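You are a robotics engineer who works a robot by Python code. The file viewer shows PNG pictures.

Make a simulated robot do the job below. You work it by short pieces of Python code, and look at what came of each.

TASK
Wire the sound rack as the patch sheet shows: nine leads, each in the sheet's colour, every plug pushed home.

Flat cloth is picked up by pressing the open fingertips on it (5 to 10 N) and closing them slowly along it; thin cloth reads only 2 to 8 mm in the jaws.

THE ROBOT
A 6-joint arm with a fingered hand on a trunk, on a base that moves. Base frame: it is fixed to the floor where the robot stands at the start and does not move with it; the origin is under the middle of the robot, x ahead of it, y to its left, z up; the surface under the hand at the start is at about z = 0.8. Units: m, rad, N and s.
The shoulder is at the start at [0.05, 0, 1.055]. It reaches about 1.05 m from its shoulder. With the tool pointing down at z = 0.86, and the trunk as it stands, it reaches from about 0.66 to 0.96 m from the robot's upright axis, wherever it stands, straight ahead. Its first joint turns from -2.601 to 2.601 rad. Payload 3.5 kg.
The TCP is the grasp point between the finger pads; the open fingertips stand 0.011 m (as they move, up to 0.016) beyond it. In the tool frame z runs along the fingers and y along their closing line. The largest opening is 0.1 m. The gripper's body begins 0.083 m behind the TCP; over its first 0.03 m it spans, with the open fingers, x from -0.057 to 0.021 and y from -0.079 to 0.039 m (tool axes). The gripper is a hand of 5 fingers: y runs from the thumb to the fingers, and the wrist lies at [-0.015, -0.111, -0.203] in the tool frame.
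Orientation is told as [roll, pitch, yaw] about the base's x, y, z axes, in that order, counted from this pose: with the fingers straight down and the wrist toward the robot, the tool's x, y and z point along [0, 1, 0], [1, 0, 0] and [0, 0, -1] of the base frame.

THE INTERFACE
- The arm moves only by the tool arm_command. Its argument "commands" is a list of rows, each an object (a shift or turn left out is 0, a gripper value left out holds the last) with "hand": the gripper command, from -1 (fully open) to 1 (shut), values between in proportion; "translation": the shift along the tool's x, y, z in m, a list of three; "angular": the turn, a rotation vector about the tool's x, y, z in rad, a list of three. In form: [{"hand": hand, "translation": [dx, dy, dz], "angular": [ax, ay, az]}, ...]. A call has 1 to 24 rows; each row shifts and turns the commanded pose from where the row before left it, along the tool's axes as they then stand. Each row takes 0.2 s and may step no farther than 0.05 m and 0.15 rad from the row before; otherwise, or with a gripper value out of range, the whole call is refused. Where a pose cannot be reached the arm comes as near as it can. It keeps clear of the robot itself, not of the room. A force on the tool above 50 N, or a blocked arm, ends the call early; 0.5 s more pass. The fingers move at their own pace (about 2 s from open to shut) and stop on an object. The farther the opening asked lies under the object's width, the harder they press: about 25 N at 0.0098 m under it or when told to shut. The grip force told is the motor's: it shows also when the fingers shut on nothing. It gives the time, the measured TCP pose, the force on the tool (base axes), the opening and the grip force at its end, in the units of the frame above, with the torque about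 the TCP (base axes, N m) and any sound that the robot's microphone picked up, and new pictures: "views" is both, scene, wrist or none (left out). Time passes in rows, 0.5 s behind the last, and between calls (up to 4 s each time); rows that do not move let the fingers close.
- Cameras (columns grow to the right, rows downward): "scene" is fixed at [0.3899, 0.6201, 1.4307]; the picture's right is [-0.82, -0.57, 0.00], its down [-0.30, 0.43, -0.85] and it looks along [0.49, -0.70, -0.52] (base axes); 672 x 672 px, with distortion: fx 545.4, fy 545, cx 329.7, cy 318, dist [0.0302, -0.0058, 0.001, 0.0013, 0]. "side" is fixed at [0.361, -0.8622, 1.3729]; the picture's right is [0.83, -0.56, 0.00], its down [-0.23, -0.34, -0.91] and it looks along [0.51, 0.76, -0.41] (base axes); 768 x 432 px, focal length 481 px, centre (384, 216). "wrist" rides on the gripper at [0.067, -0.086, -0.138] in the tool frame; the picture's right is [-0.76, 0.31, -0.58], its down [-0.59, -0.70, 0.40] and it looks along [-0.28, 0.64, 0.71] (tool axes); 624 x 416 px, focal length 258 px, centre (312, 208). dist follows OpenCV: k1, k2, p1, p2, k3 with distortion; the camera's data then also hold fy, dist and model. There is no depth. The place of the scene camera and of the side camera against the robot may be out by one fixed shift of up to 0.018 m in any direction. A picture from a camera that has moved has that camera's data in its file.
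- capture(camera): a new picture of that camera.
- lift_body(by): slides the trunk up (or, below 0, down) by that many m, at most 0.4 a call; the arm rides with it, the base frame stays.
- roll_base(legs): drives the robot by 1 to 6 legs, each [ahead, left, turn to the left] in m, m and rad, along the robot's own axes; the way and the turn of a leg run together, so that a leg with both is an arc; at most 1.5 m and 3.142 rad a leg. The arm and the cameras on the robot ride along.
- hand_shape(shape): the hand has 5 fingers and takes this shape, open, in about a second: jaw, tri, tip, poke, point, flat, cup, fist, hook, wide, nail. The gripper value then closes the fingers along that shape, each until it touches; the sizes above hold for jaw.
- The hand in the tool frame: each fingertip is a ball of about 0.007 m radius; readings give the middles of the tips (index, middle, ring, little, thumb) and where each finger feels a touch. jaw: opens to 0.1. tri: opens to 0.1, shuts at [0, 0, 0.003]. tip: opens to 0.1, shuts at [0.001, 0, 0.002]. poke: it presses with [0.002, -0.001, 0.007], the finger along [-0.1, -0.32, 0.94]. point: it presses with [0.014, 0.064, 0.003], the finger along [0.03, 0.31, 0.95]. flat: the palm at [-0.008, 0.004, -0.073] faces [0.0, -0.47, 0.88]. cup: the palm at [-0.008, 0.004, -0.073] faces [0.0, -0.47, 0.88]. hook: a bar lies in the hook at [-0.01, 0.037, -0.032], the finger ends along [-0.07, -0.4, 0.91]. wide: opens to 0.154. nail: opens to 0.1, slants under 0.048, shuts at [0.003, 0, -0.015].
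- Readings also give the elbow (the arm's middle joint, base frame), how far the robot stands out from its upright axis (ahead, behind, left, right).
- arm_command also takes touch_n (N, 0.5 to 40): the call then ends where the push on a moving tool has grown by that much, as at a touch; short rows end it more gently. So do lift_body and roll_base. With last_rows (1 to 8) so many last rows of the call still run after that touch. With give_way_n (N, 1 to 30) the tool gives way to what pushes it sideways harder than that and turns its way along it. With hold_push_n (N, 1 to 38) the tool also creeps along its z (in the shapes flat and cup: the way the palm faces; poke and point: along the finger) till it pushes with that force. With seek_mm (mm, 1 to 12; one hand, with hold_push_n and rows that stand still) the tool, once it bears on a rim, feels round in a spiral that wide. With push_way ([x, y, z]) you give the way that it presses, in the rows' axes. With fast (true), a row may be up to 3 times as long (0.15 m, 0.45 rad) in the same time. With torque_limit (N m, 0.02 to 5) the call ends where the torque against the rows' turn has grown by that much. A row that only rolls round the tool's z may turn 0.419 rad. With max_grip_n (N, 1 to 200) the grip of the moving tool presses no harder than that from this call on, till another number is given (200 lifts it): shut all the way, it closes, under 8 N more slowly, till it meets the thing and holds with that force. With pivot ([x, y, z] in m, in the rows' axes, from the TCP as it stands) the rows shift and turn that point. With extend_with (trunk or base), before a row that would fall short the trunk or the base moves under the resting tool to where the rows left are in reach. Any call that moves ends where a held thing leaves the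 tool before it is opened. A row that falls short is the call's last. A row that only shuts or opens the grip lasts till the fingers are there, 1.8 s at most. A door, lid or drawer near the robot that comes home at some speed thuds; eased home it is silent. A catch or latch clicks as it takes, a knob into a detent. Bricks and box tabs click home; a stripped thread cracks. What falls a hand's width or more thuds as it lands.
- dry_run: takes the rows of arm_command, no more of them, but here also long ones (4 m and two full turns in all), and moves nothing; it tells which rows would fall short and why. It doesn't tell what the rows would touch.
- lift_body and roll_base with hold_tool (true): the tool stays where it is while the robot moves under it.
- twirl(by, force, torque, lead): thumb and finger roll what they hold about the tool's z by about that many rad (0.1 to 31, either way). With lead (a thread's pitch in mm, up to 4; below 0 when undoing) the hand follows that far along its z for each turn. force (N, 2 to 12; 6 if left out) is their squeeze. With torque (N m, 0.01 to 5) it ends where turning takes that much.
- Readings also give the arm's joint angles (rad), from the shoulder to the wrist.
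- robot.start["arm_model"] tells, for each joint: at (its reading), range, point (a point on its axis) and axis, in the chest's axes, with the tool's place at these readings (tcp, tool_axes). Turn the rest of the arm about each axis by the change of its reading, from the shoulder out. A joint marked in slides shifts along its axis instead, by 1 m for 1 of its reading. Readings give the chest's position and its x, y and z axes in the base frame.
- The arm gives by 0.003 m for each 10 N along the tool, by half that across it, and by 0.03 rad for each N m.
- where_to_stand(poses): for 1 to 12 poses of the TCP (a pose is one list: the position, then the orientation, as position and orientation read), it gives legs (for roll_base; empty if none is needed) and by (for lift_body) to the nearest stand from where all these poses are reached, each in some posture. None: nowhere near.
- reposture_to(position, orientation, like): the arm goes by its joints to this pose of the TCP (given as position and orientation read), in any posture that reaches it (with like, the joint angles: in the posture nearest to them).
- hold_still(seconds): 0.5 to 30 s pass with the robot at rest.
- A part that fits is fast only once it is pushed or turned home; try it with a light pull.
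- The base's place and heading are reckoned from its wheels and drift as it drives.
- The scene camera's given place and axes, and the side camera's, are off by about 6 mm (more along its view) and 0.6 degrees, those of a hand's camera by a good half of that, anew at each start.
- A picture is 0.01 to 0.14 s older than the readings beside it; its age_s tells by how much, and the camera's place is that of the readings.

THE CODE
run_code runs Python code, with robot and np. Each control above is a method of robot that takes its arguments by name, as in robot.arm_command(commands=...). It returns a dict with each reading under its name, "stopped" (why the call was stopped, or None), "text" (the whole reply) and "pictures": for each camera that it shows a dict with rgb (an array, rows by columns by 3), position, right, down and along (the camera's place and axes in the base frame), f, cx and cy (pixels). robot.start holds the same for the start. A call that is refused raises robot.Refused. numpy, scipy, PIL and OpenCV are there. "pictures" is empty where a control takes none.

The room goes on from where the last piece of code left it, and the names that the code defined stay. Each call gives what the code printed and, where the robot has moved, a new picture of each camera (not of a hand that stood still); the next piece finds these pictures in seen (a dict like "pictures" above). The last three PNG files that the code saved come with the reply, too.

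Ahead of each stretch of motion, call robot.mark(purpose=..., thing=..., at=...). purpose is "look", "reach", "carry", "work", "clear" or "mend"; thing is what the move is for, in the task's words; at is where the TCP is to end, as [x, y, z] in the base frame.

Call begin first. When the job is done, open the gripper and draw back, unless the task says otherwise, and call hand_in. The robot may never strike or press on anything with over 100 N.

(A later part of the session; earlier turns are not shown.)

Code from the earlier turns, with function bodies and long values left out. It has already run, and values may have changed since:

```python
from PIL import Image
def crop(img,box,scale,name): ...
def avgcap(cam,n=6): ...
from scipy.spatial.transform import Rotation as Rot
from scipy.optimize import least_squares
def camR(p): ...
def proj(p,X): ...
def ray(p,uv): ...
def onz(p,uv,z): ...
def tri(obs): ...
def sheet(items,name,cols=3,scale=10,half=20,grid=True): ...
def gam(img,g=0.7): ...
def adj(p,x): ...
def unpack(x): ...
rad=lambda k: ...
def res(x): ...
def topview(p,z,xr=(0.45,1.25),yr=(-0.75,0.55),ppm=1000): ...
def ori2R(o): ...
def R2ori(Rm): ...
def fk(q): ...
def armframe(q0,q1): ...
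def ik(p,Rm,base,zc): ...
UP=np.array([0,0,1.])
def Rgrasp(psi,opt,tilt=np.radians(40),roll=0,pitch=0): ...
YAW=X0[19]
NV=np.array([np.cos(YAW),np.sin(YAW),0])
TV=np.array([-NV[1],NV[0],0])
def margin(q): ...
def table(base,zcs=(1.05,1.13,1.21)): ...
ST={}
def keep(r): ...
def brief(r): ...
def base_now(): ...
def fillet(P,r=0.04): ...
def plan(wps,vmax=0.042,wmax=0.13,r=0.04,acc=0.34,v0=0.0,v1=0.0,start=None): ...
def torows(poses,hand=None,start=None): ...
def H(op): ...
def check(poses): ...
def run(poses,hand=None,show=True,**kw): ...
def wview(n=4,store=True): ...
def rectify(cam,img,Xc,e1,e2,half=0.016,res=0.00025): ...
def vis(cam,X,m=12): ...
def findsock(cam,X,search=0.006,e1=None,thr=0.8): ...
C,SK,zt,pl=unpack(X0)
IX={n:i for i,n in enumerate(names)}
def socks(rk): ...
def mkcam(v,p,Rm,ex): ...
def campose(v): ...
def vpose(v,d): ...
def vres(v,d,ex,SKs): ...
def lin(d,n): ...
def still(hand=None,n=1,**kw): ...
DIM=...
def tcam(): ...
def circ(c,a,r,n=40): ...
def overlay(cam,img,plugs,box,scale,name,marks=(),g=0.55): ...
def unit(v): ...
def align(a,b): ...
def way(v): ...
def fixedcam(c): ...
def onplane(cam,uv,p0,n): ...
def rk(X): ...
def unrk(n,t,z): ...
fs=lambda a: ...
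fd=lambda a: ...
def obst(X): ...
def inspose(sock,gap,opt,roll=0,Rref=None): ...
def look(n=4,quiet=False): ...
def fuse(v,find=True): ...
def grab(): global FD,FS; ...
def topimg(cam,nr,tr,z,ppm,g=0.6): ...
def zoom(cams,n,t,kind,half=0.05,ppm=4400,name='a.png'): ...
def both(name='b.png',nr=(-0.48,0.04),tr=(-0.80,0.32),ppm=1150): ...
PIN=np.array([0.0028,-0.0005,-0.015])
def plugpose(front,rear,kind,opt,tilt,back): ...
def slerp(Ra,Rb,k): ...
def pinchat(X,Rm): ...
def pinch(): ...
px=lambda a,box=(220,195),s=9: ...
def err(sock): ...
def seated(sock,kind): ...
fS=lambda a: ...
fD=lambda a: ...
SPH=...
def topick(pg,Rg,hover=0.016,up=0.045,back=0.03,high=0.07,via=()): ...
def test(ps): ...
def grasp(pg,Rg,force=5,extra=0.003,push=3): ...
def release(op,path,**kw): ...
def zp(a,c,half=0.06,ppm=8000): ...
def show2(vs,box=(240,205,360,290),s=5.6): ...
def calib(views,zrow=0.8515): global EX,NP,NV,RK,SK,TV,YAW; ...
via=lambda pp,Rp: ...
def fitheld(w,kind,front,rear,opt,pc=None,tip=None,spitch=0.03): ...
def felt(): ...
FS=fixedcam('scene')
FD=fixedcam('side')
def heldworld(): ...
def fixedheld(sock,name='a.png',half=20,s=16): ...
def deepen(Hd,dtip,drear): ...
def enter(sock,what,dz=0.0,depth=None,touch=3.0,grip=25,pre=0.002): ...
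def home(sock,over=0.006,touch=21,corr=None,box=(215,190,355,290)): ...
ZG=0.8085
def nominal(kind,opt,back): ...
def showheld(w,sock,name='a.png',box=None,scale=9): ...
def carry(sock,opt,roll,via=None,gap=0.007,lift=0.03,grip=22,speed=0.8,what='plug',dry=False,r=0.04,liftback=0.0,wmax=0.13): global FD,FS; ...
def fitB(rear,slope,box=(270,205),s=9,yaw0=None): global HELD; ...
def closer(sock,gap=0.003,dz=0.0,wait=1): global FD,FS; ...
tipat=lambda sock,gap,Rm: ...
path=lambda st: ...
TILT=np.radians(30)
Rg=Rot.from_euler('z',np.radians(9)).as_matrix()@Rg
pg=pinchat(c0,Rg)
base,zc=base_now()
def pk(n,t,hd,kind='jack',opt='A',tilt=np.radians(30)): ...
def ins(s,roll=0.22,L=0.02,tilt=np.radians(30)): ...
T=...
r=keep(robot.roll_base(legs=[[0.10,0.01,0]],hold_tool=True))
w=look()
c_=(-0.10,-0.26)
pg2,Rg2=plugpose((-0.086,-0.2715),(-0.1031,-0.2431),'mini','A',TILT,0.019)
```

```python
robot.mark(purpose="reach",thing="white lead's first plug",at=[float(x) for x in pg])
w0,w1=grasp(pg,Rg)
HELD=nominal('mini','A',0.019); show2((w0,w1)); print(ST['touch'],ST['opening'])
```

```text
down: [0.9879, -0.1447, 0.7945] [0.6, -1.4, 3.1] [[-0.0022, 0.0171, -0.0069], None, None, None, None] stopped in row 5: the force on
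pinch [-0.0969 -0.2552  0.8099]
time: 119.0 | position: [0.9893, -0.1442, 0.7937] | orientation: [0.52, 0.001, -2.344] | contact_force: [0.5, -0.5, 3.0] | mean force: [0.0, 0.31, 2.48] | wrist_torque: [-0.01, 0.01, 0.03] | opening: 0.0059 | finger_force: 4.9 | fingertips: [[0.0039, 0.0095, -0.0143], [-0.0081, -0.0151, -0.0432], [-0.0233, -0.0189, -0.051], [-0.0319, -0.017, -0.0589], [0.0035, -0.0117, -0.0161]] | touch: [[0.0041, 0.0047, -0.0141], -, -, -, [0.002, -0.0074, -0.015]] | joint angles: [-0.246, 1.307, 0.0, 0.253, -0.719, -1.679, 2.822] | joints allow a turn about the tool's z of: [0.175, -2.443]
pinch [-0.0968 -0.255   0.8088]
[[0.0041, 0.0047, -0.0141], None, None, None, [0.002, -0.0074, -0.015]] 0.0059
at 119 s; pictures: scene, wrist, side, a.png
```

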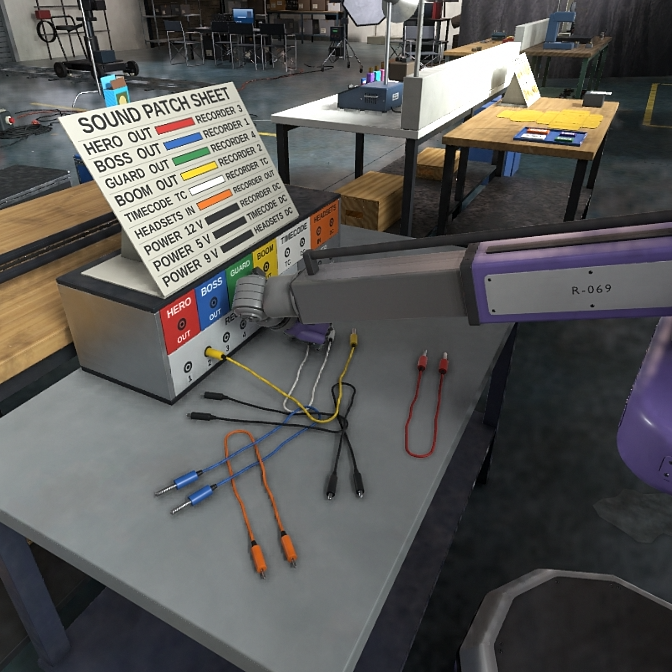

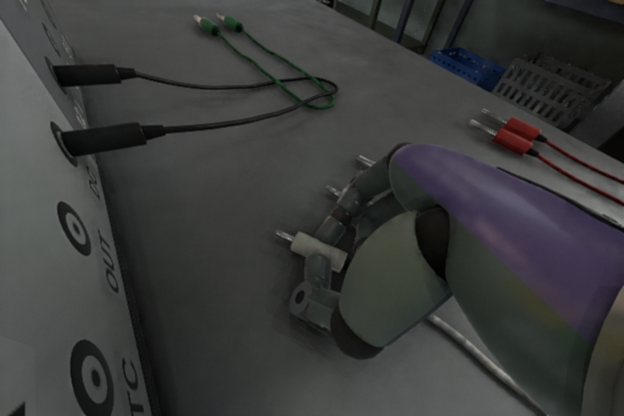

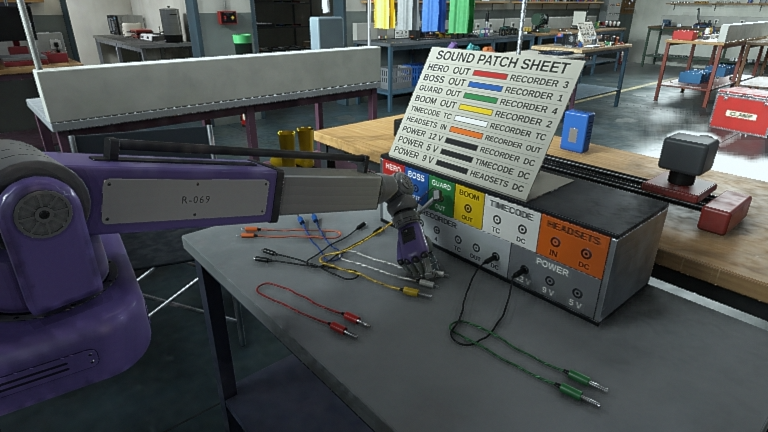

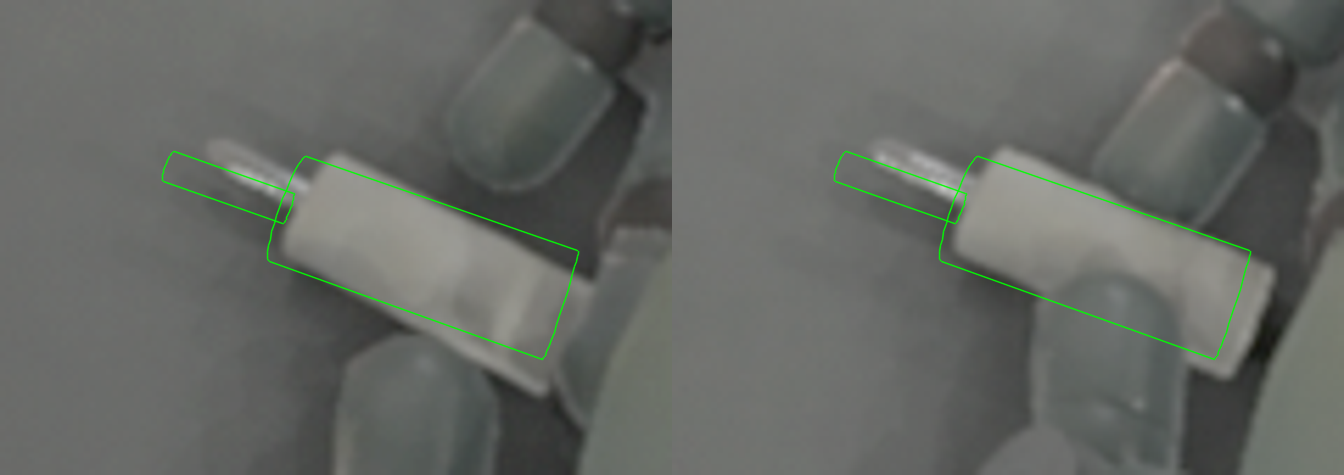

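```python
bx=(240,205)
HELD=fitheld(w1,'mini',px((303,198),bx,5.6),px((580,325),bx,5.6),'A',pc=felt(),tip=px((203,150),bx,5.6))
print(HELD)
HELD=deepen(HELD,0.002,0.002)
ps=carry('R_TC','A',0.24,dry=True,liftback=0.01,lift=0.035)
```

```text
fit: pitch 0.7 yaw 5.4 deg, pinch 17.0 mm behind front [-0.   0.3  0.   0.4  3.2  3.5  1.3 -1.2 -1.1 -3.2 -0.7]
{'kind': 'mini', 'tip': array([0.03  , 0.0014, 0.0005]), 'ax': array([0.8683, 0.0947, 0.487 ])}
18 rows; clear {'rack': (0.01, 'idxdip'), 'sheet': (0.019, 'cam'), 'table': (0.01, 'thumbip')} slide 0.138..0.251 q5 -1.71..-0.93 |q4| 0.73 |q6| 2.81 dq 0.11
every row is in reach
at 119 s; pictures: scene, wrist, side
```

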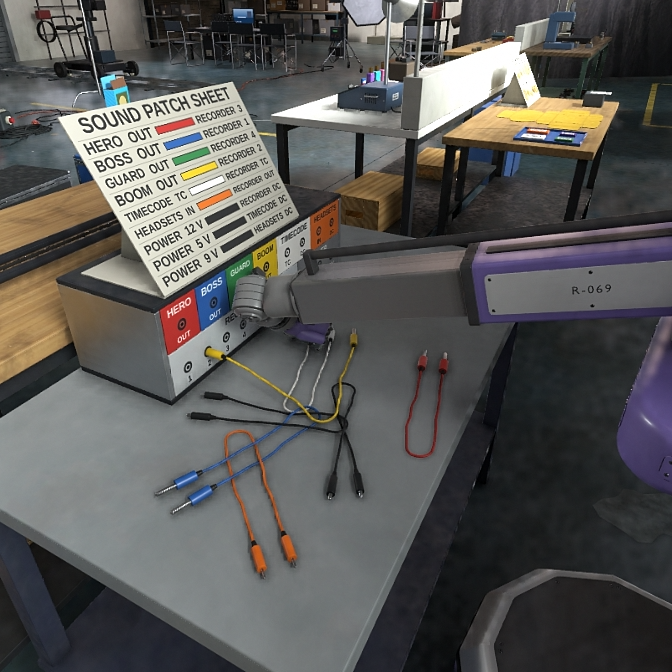

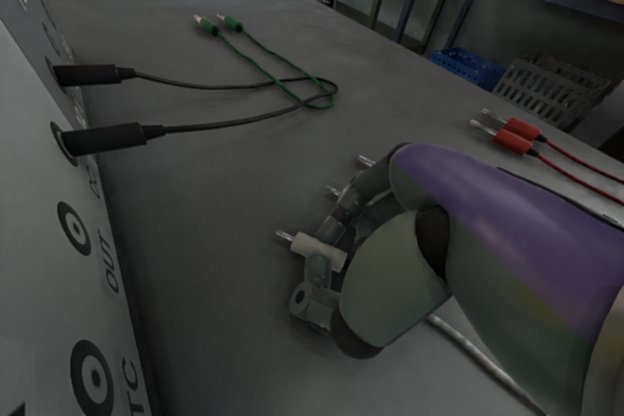

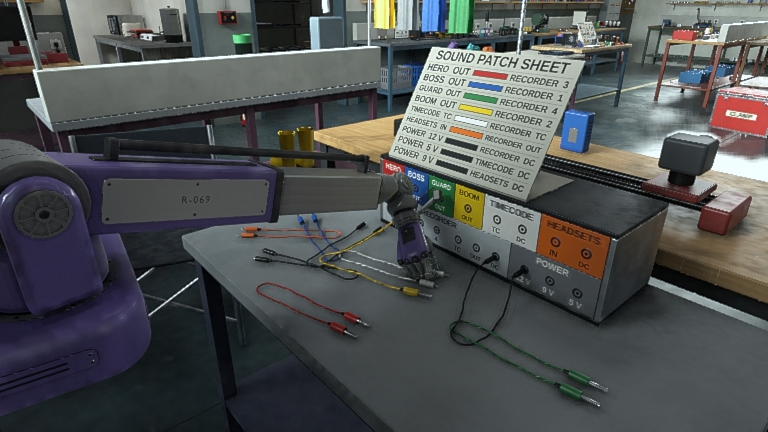

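```python
a_=unit(HELD['ax']+nominal('mini','A',0.017)['ax']); mid=HELD['tip']-HELD['ax']*0.031; HELD=dict(kind='mini',tip=mid+a_*0.031,ax=a_)
w=carry('R_TC','A',0.24,liftback=0.01,lift=0.035,grip=14,gap=0.008,what="white lead's first plug"); print(ST['touch'])
```

```text
18 rows; clear {'rack': (0.012, 'idxdip'), 'sheet': (0.016, 'cam'), 'table': (0.01, 'thumbip')} slide 0.142..0.251 q5 -1.71..-0.96 |q4| 0.73 |q6| 2.81 dq 0.10
time: 122.6 | position: [1.0452, -0.1098, 0.8366] | orientation: [0.532, 0.234, -1.401] | contact_force: [-0.1, -0.3, -0.2] | wrist_torque: [0.03, 0.01, -0.02] | opening: 0.0039 | finger_force: 5.7 | fingertips: [[0.0038, 0.0088, -0.0156], [-0.0077, -0.0156, -0.0491], [-0.0217, -0.0188, -0.0554], [-0.0319, -0.0171, -0.0619], [0.0033, -0.0111, -0.0142]] | touch: [[0.0031, 0.0054, -0.0124], -, -, -, [0.0024, -0.0065, -0.0115]] | joint angles: [-0.154, 1.372, 0.0, 0.162, -0.529, -0.967, 2.0] | joints allow a turn about the tool's z of: [1.571, -1.047]
   off target mm [ 0.7  1.1 -2.8] rad [-0.005 -0.005  0.   ]
look: socks ['GUARD', 'BOOM', 'R4', 'R_TC', 'R_OUT'] d [0.  0.1 1.2 4.1 1.3 2.1] res [0.11 0.14 0.15 0.53 0.16]
tip-socket (n,t,z) mm [-7.2  1.1 -1.4] axis t,z deg [0.1 0.2]
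[[0.0031, 0.0054, -0.0124], None, None, None, [0.0024, -0.0065, -0.0115]]
at 123 s; pictures: scene, wrist, side, a.png, b.png
```

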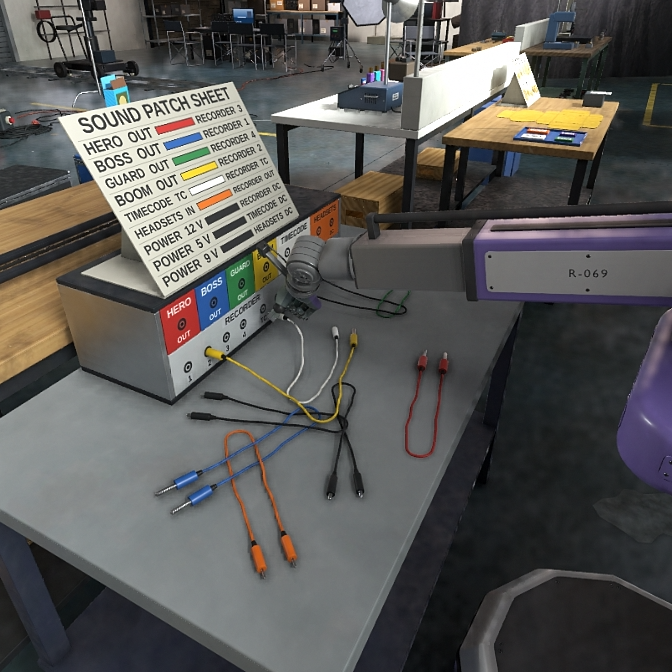

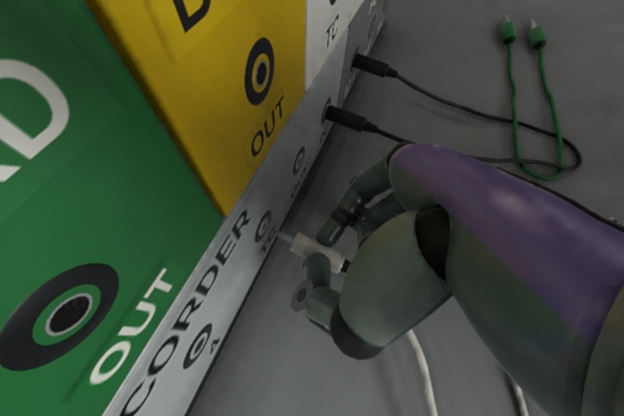

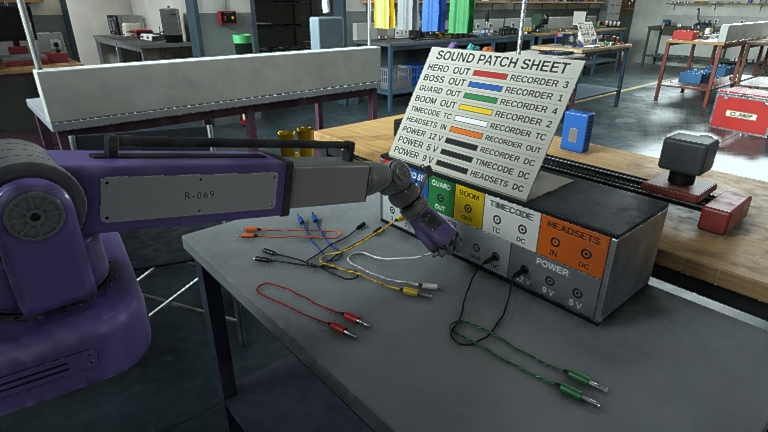

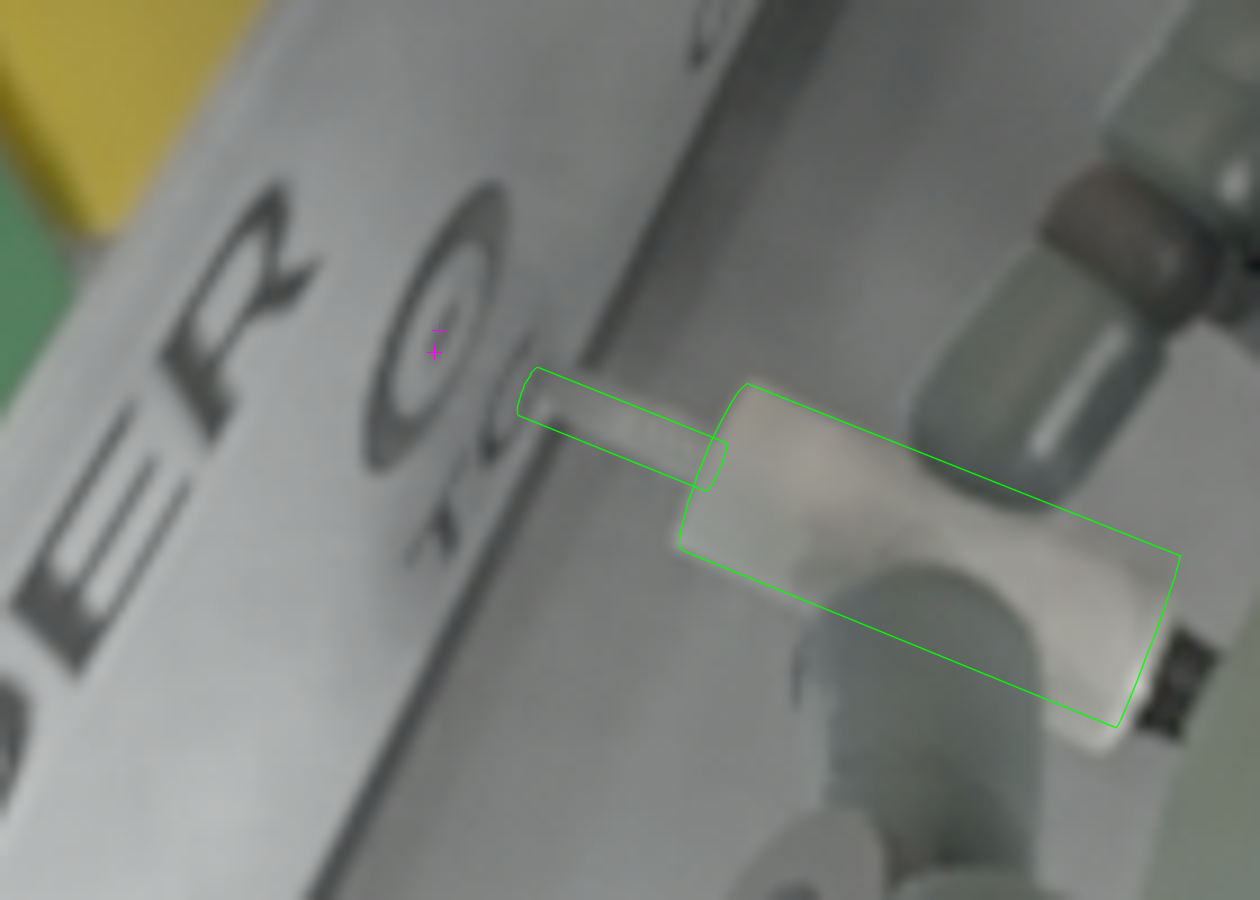

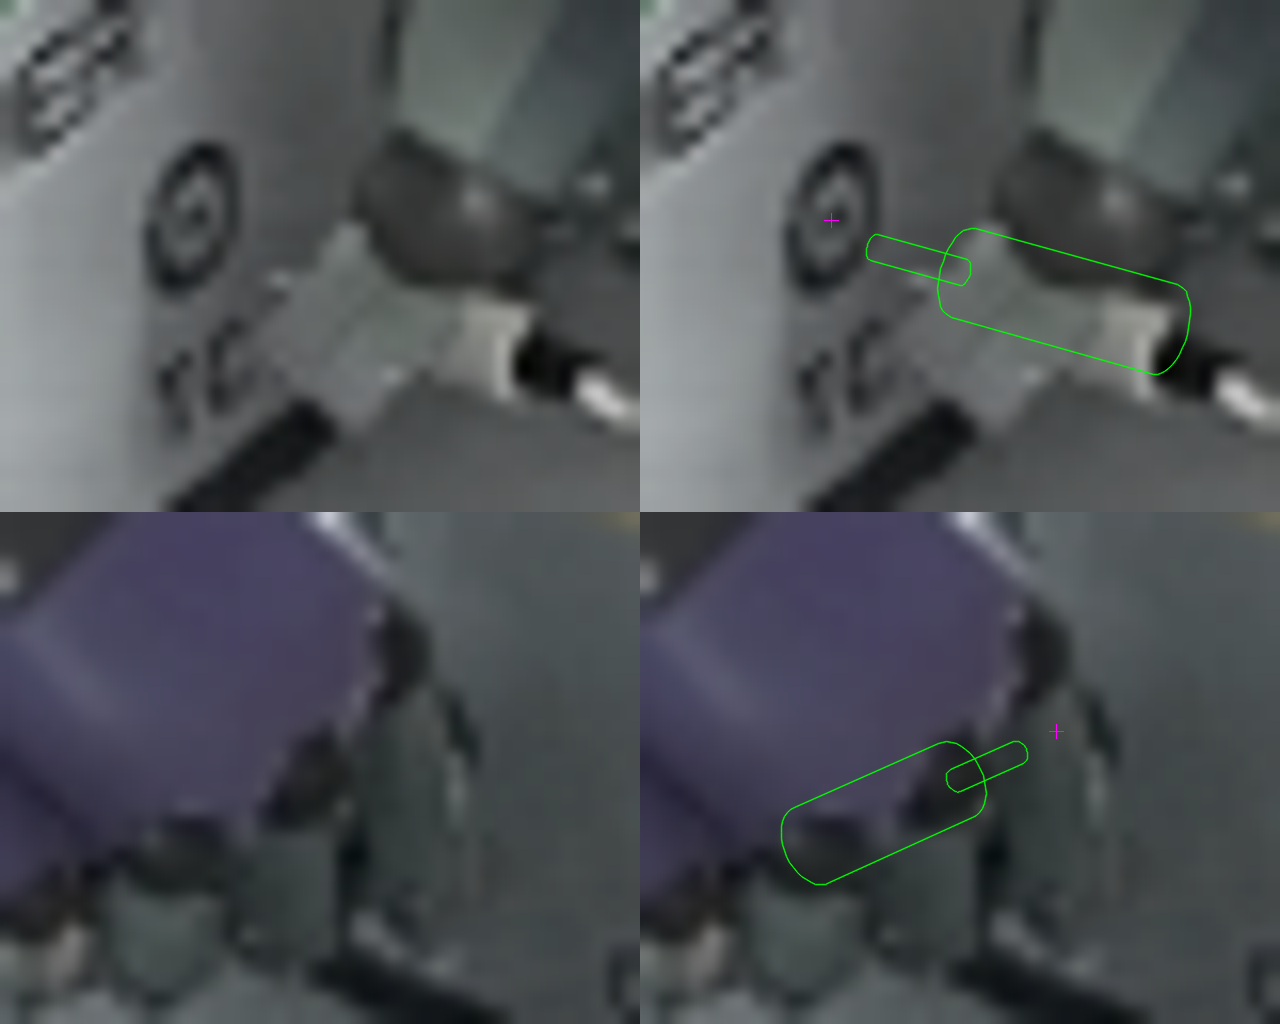

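```python
FS['rgb']=avgcap('scene',12)['rgb']; w=look(10)
u,v=proj(FS,SK[IX['R_TC']]-0.02*NV)[0].round().astype(int); box=(u-20,v-16,u+24,v+16); print(box)
overlay(FS,FS['rgb'],[],box,26,'b.png',g=0.8)
overlay(tcam(),w['rgb'],[],(215,190,355,290),9,'a.png')
```

```text
look: socks ['GUARD', 'BOOM', 'R4', 'R_TC', 'R_OUT'] d [-0.2  0.   0.   0.4 -0.4  0.4] res [0.09 0.12 0.07 0.48 0.14]
(np.int64(251), np.int64(295), np.int64(295), np.int64(327))
at 123 s; pictures: b.png, a.png
```

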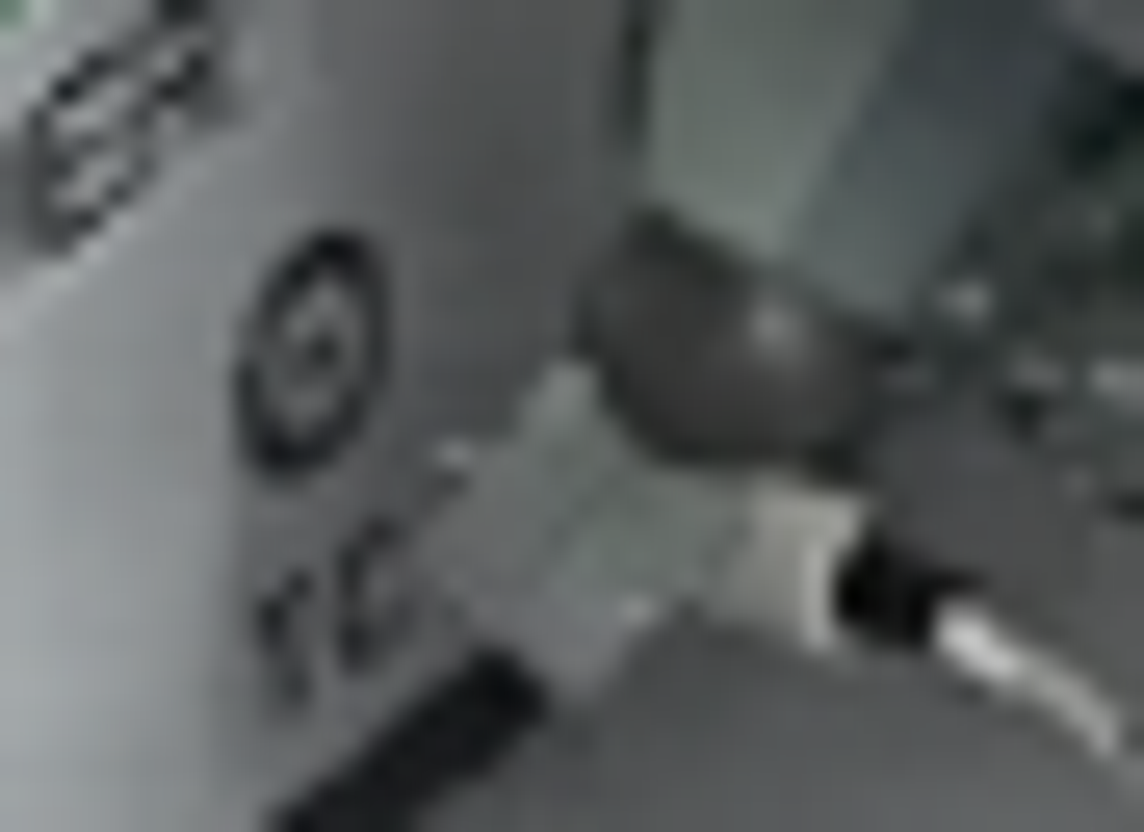

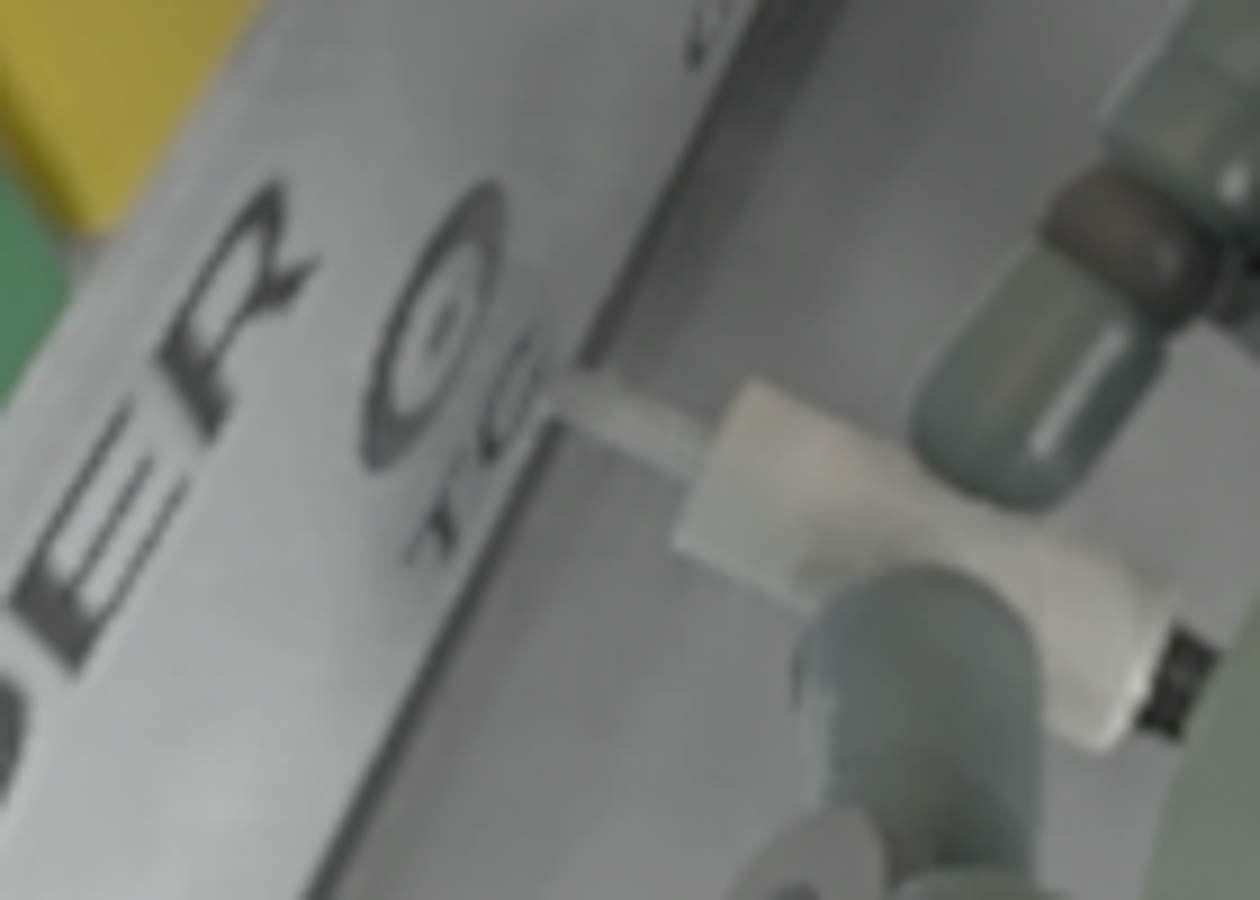

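```python
def jfit(w,kind,wobs,fobs=(),pc=None,spc=0.0015,prior=None,sp=0.12):
    """wobs: [(where,px,sigma)], where: 'tip','front','rear' or 'axis'; fobs: [(cam,where,px,sigma)]; result in the tool frame"""
    D=DIM[kind]; cam=tcam(); H0=prior or HELD; a0=H0['ax']; F0=H0['tip']-a0*D['pin']; S={'tip':D['pin'],'front':0,'rear':-D['body']}
    e1=unit(np.cross([0,1,0],a0)); e2=np.cross(a0,e1)
    def model(x): return F0+x[:3],unit(a0+x[3]*e1+x[4]*e2)
    def res(c,F,a,wh,uv,sg):
        if wh=='axis':
            A,B=proj(c,np.array([F,F+0.01*a])); d=unit(B-A); return [((uv-A)@np.array([-d[1],d[0]]))/sg]
        return list((proj(c,F+a*(S[wh] if isinstance(wh,str) else wh))[0]-uv)/sg)
    def f(x):
        F,a=model(x); r=[x[3]/sp,x[4]/sp]
        if pc is not None: r+=list(((pc-F)-((pc-F)@a)*a)/spc)
        for wh,uv,sg in wobs: r+=res(cam,F,a,wh,uv,sg)
        for c,wh,uv,sg in fobs: r+=res(c,w['tp']+w['tR']@F,w['tR']@a,wh,uv,sg)
        return np.array(r)
    s_=least_squares(f,np.zeros(5),x_scale=1e-3); F,a=model(s_.x)
    P_=F+a*((PIN-F)@a); print('res',s_.fun.round(1),'\n axis at pinch',(P_*1000).round(1),'behind front %.1f'%((F-P_)@a*1000),'pitch %.1f yaw %.1f'%(np.degrees(np.arctan2(a[2],a[0])),np.degrees(np.arcsin(a[1]))))
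    return dict(kind=kind,tip=F+a*D['pin'],ax=a)
wp=lambda a:px(a,(215,190),9)
sb=lambda a:px(a,(251,295),26)
off=proj(FS,SK[IX['R_TC']])[0]-sb((315,352)); print(off)
H1=jfit(w,'mini',[('front',wp((713,462)),0.4),('rear',wp((1140,670)),0.5),('axis',wp((570,397)),0.4)],
   [(FS,'axis',sb((452,467))+off,0.35),(FS,'rear',sb((845,572))+off,0.35)],pc=felt(),spc=0.003)
HELD=H1; showheld(w,'R_TC'); fixedheld('R_TC','b.png')
```

```text
[-0.1208  0.2669]
res [-0.1  0.7  0.5 -0.3 -0.8  1.8  1.8 -2.5 -1.2 -0.1 -2.2  0.3 -0.5] 
 axis at pinch [ -0.    0.2 -10.3] behind front 18.4 pitch 30.4 yaw 7.4
tip-socket (n,t,z) mm [-7.  -1.2 -6.1] axis t,z deg [-4.2 -1.7]
at 123 s; pictures: a.png, b.png
```

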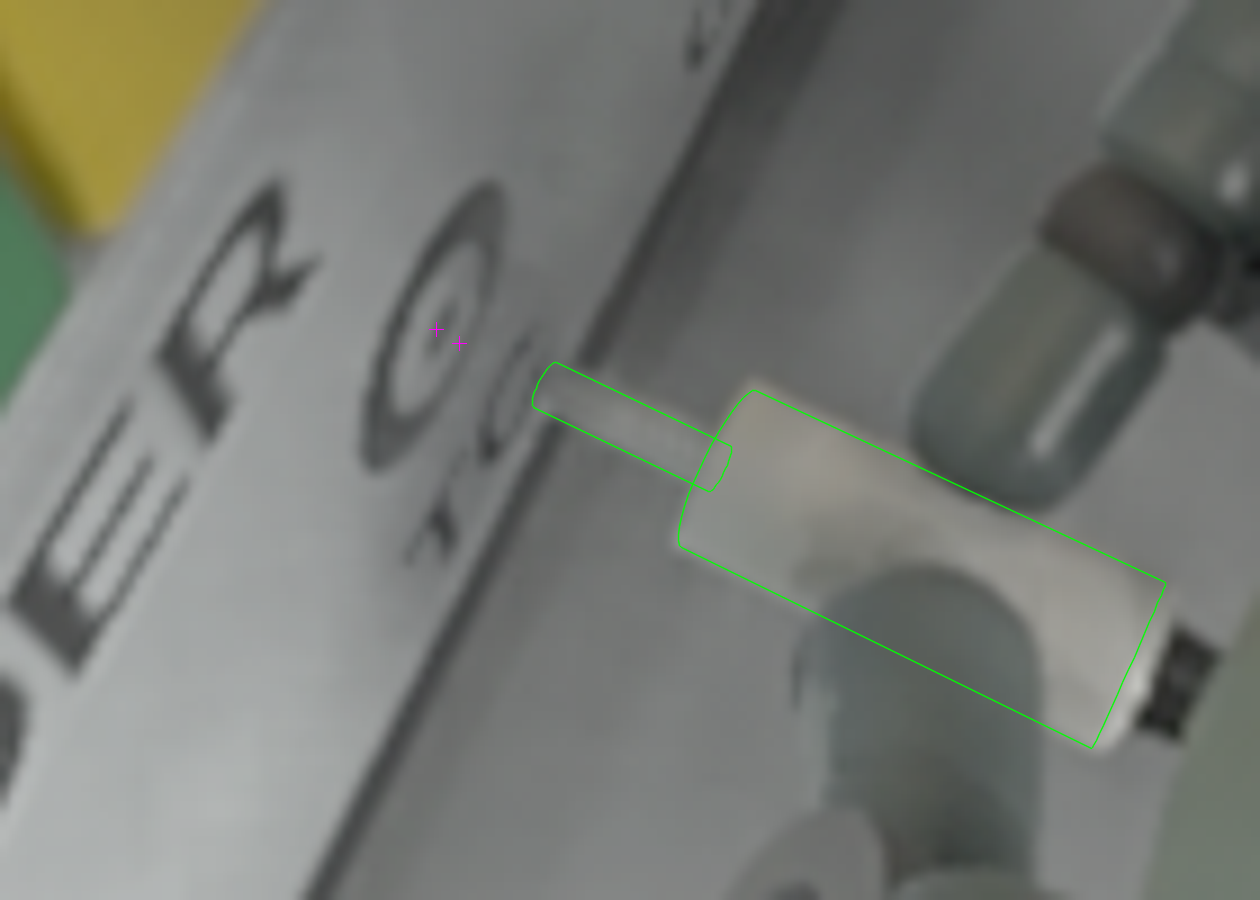

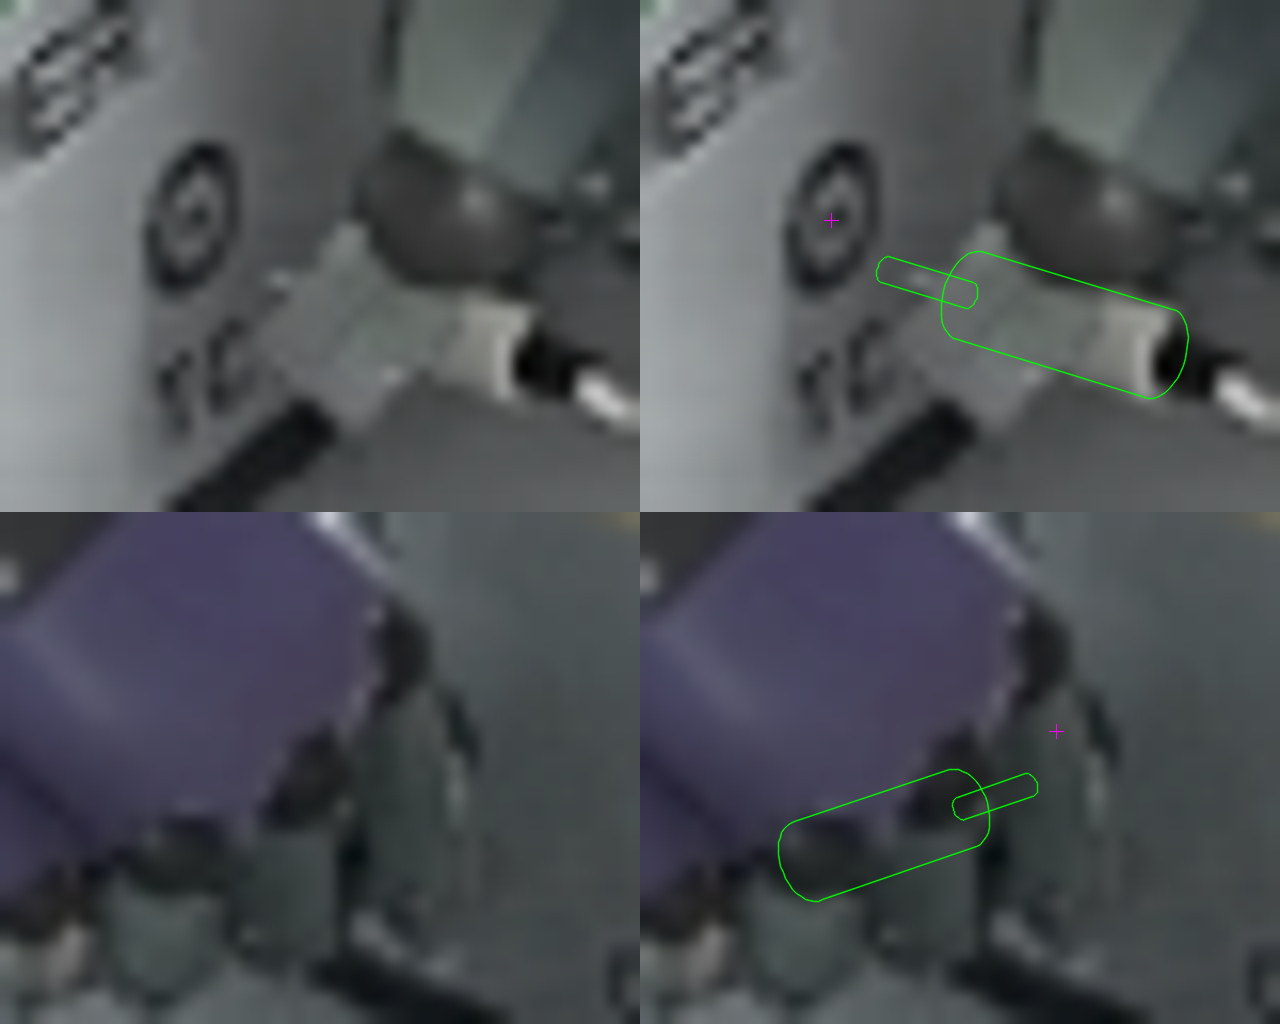

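```python
DIM['mini']['body']=0.0318
HELD=jfit(w,'mini',[('front',wp((713,462)),0.4),('rear',wp((1140,670)),0.5),('axis',wp((570,397)),0.4)],
   [(FS,'axis',sb((452,467))+off,0.35),(FS,'rear',sb((845,572))+off,0.35)],pc=felt(),spc=0.003)
def closer(sock,gap=0.003,dz=0.0,wait=1,grip=None):
    pp,Rp=inspose(sock,gap,None,Rref=ST['R']); pp=pp+dz*UP
    ps=[(ST['p']+(pp-ST['p'])*k,slerp(ST['R'],Rp,k)) for k in (0.5,1.0)]+[(pp,Rp)]*wait
    kw={} if grip is None else {'max_grip_n':grip}
    r=run(ps,1.0,**kw); w=look(6); showheld(w,sock)
    global FS,FD
    FS=fixedcam('scene'); FD=fixedcam('side'); FS['rgb']=avgcap('scene',4)['rgb']; FD['rgb']=avgcap('side',2)['rgb']; fixedheld(sock,'b.png'); return w
w=closer('R_TC',0.0025)
```

```text
res [-0.2  0.1  0.6 -0.4 -0.8  0.8  1.2 -1.5 -0.6 -0.2 -1.4  0.6 -0.4] 
 axis at pinch [ -0.3   0.4 -10.2] behind front 19.0 pitch 31.8 yaw 8.2
time: 124.0 | position: [1.0495, -0.1119, 0.8427] | orientation: [0.587, 0.232, -1.304] | contact_force: [-0.9, -0.1, 0.0] | wrist_torque: [0.01, 0.05, -0.07] | opening: 0.0039 | finger_force: 6.1 | fingertips: [[0.0038, 0.0088, -0.0156], [-0.0077, -0.0156, -0.0491], [-0.0217, -0.0188, -0.0554], [-0.0319, -0.0171, -0.0619], [0.0033, -0.0111, -0.0142]] | touch: [[0.003, 0.0051, -0.0133], -, -, -, [0.0022, -0.0064, -0.0107]] | joint angles: [-0.134, 1.365, 0.0, 0.15, -0.506, -0.867, 1.927] | joints allow a turn about the tool's z of: [1.745, -0.873]
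   off target mm [ 0.3 -2.  -0.8] rad [-0.002  0.002 -0.001]
look: socks ['GUARD', 'BOOM', 'R4', 'R_OUT'] d [-0.6  0.9  0.5  1.3  1.6  1.4] res [0.1  0.18 0.2  0.12]
tip-socket (n,t,z) mm [-2.9 -1.1 -0.4] axis t,z deg [ 0.  -0.2]
at 124 s; pictures: scene, wrist, side, a.png, b.png
```

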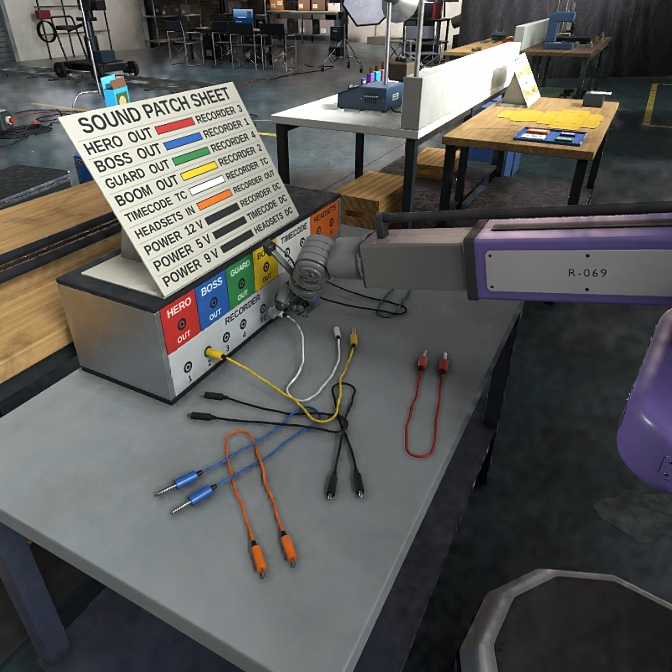

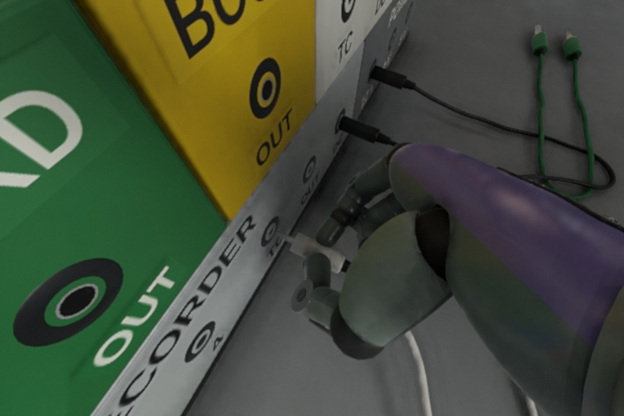

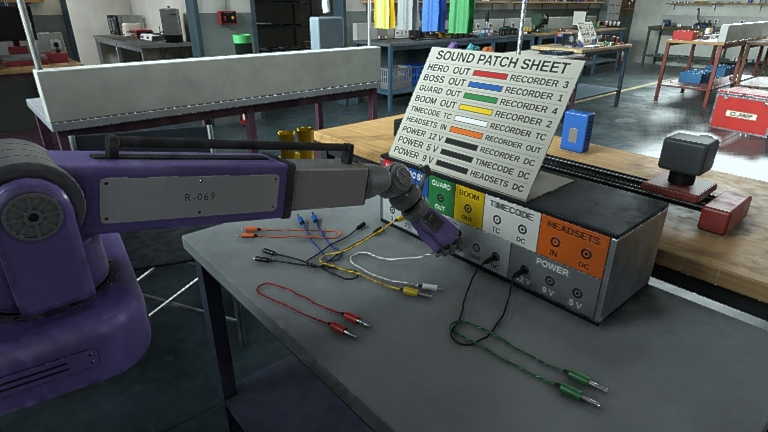

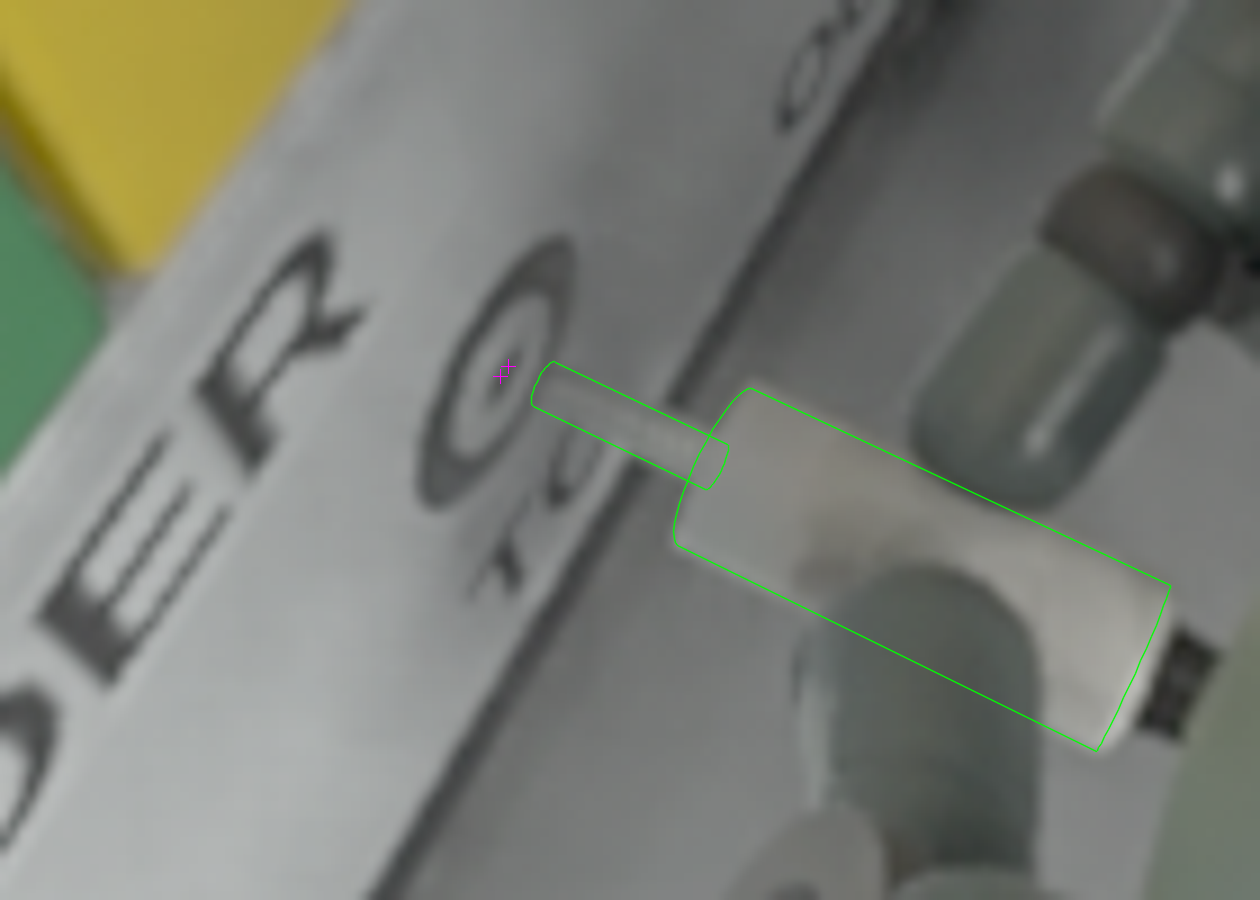

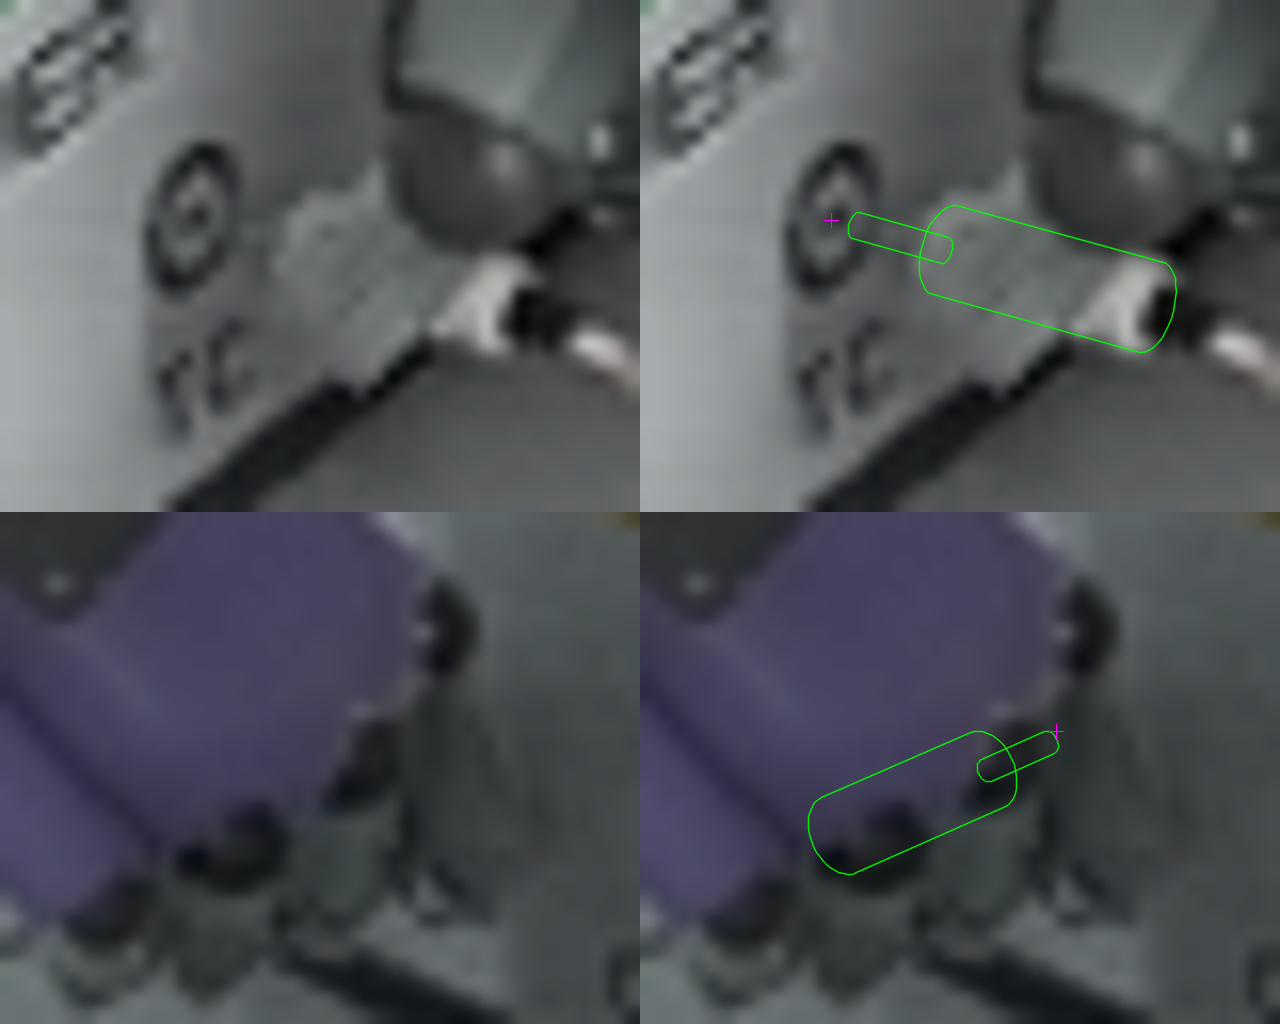

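```python
w,e,r=enter('R_TC',"white lead into RECORDER TC",grip=14,touch=3.0); showheld(w,'R_TC'); grab(); fixedheld('R_TC','b.png')
```

```text
time: 125.6 | position: [1.0536, -0.1087, 0.843] | orientation: [0.587, 0.232, -1.304] | contact_force: [-0.3, -0.6, 0.5] | wrist_torque: [0.0, 0.0, -0.01] | opening: 0.0042 | finger_force: 9.7 | fingertips: [[0.0042, 0.0093, -0.0158], [-0.0077, -0.0156, -0.0491], [-0.0217, -0.0188, -0.0554], [-0.0319, -0.0171, -0.0619], [0.0033, -0.0111, -0.0142]] | touch: [[0.0021, 0.0053, -0.0113], -, -, -, [0.0005, -0.0044, -0.0088]] | joint angles: [-0.136, 1.368, 0.0, 0.155, -0.506, -0.871, 1.929] | joints allow a turn about the tool's z of: [1.745, -0.873] | stopped in row 6: the force on the tool changed by as much as was asked; the commanded pose now lies on the row's line, as far along as the tool got
   off target mm [-8.  -0.3 -0.5] rad [-0.002  0.002 -0.001]
look: socks ['GUARD', 'BOOM', 'R4', 'R_OUT'] d [ 0.3 -0.5  0.9  1.8  1.7  0.7] res [0.11 0.14 0.23 0.12]
entered [2.2 0.1 0.2]
tip-socket (n,t,z) mm [2.2 0.1 0.2] axis t,z deg [ 0.  -0.2]
at 126 s; pictures: scene, wrist, side, a.png, b.png
```

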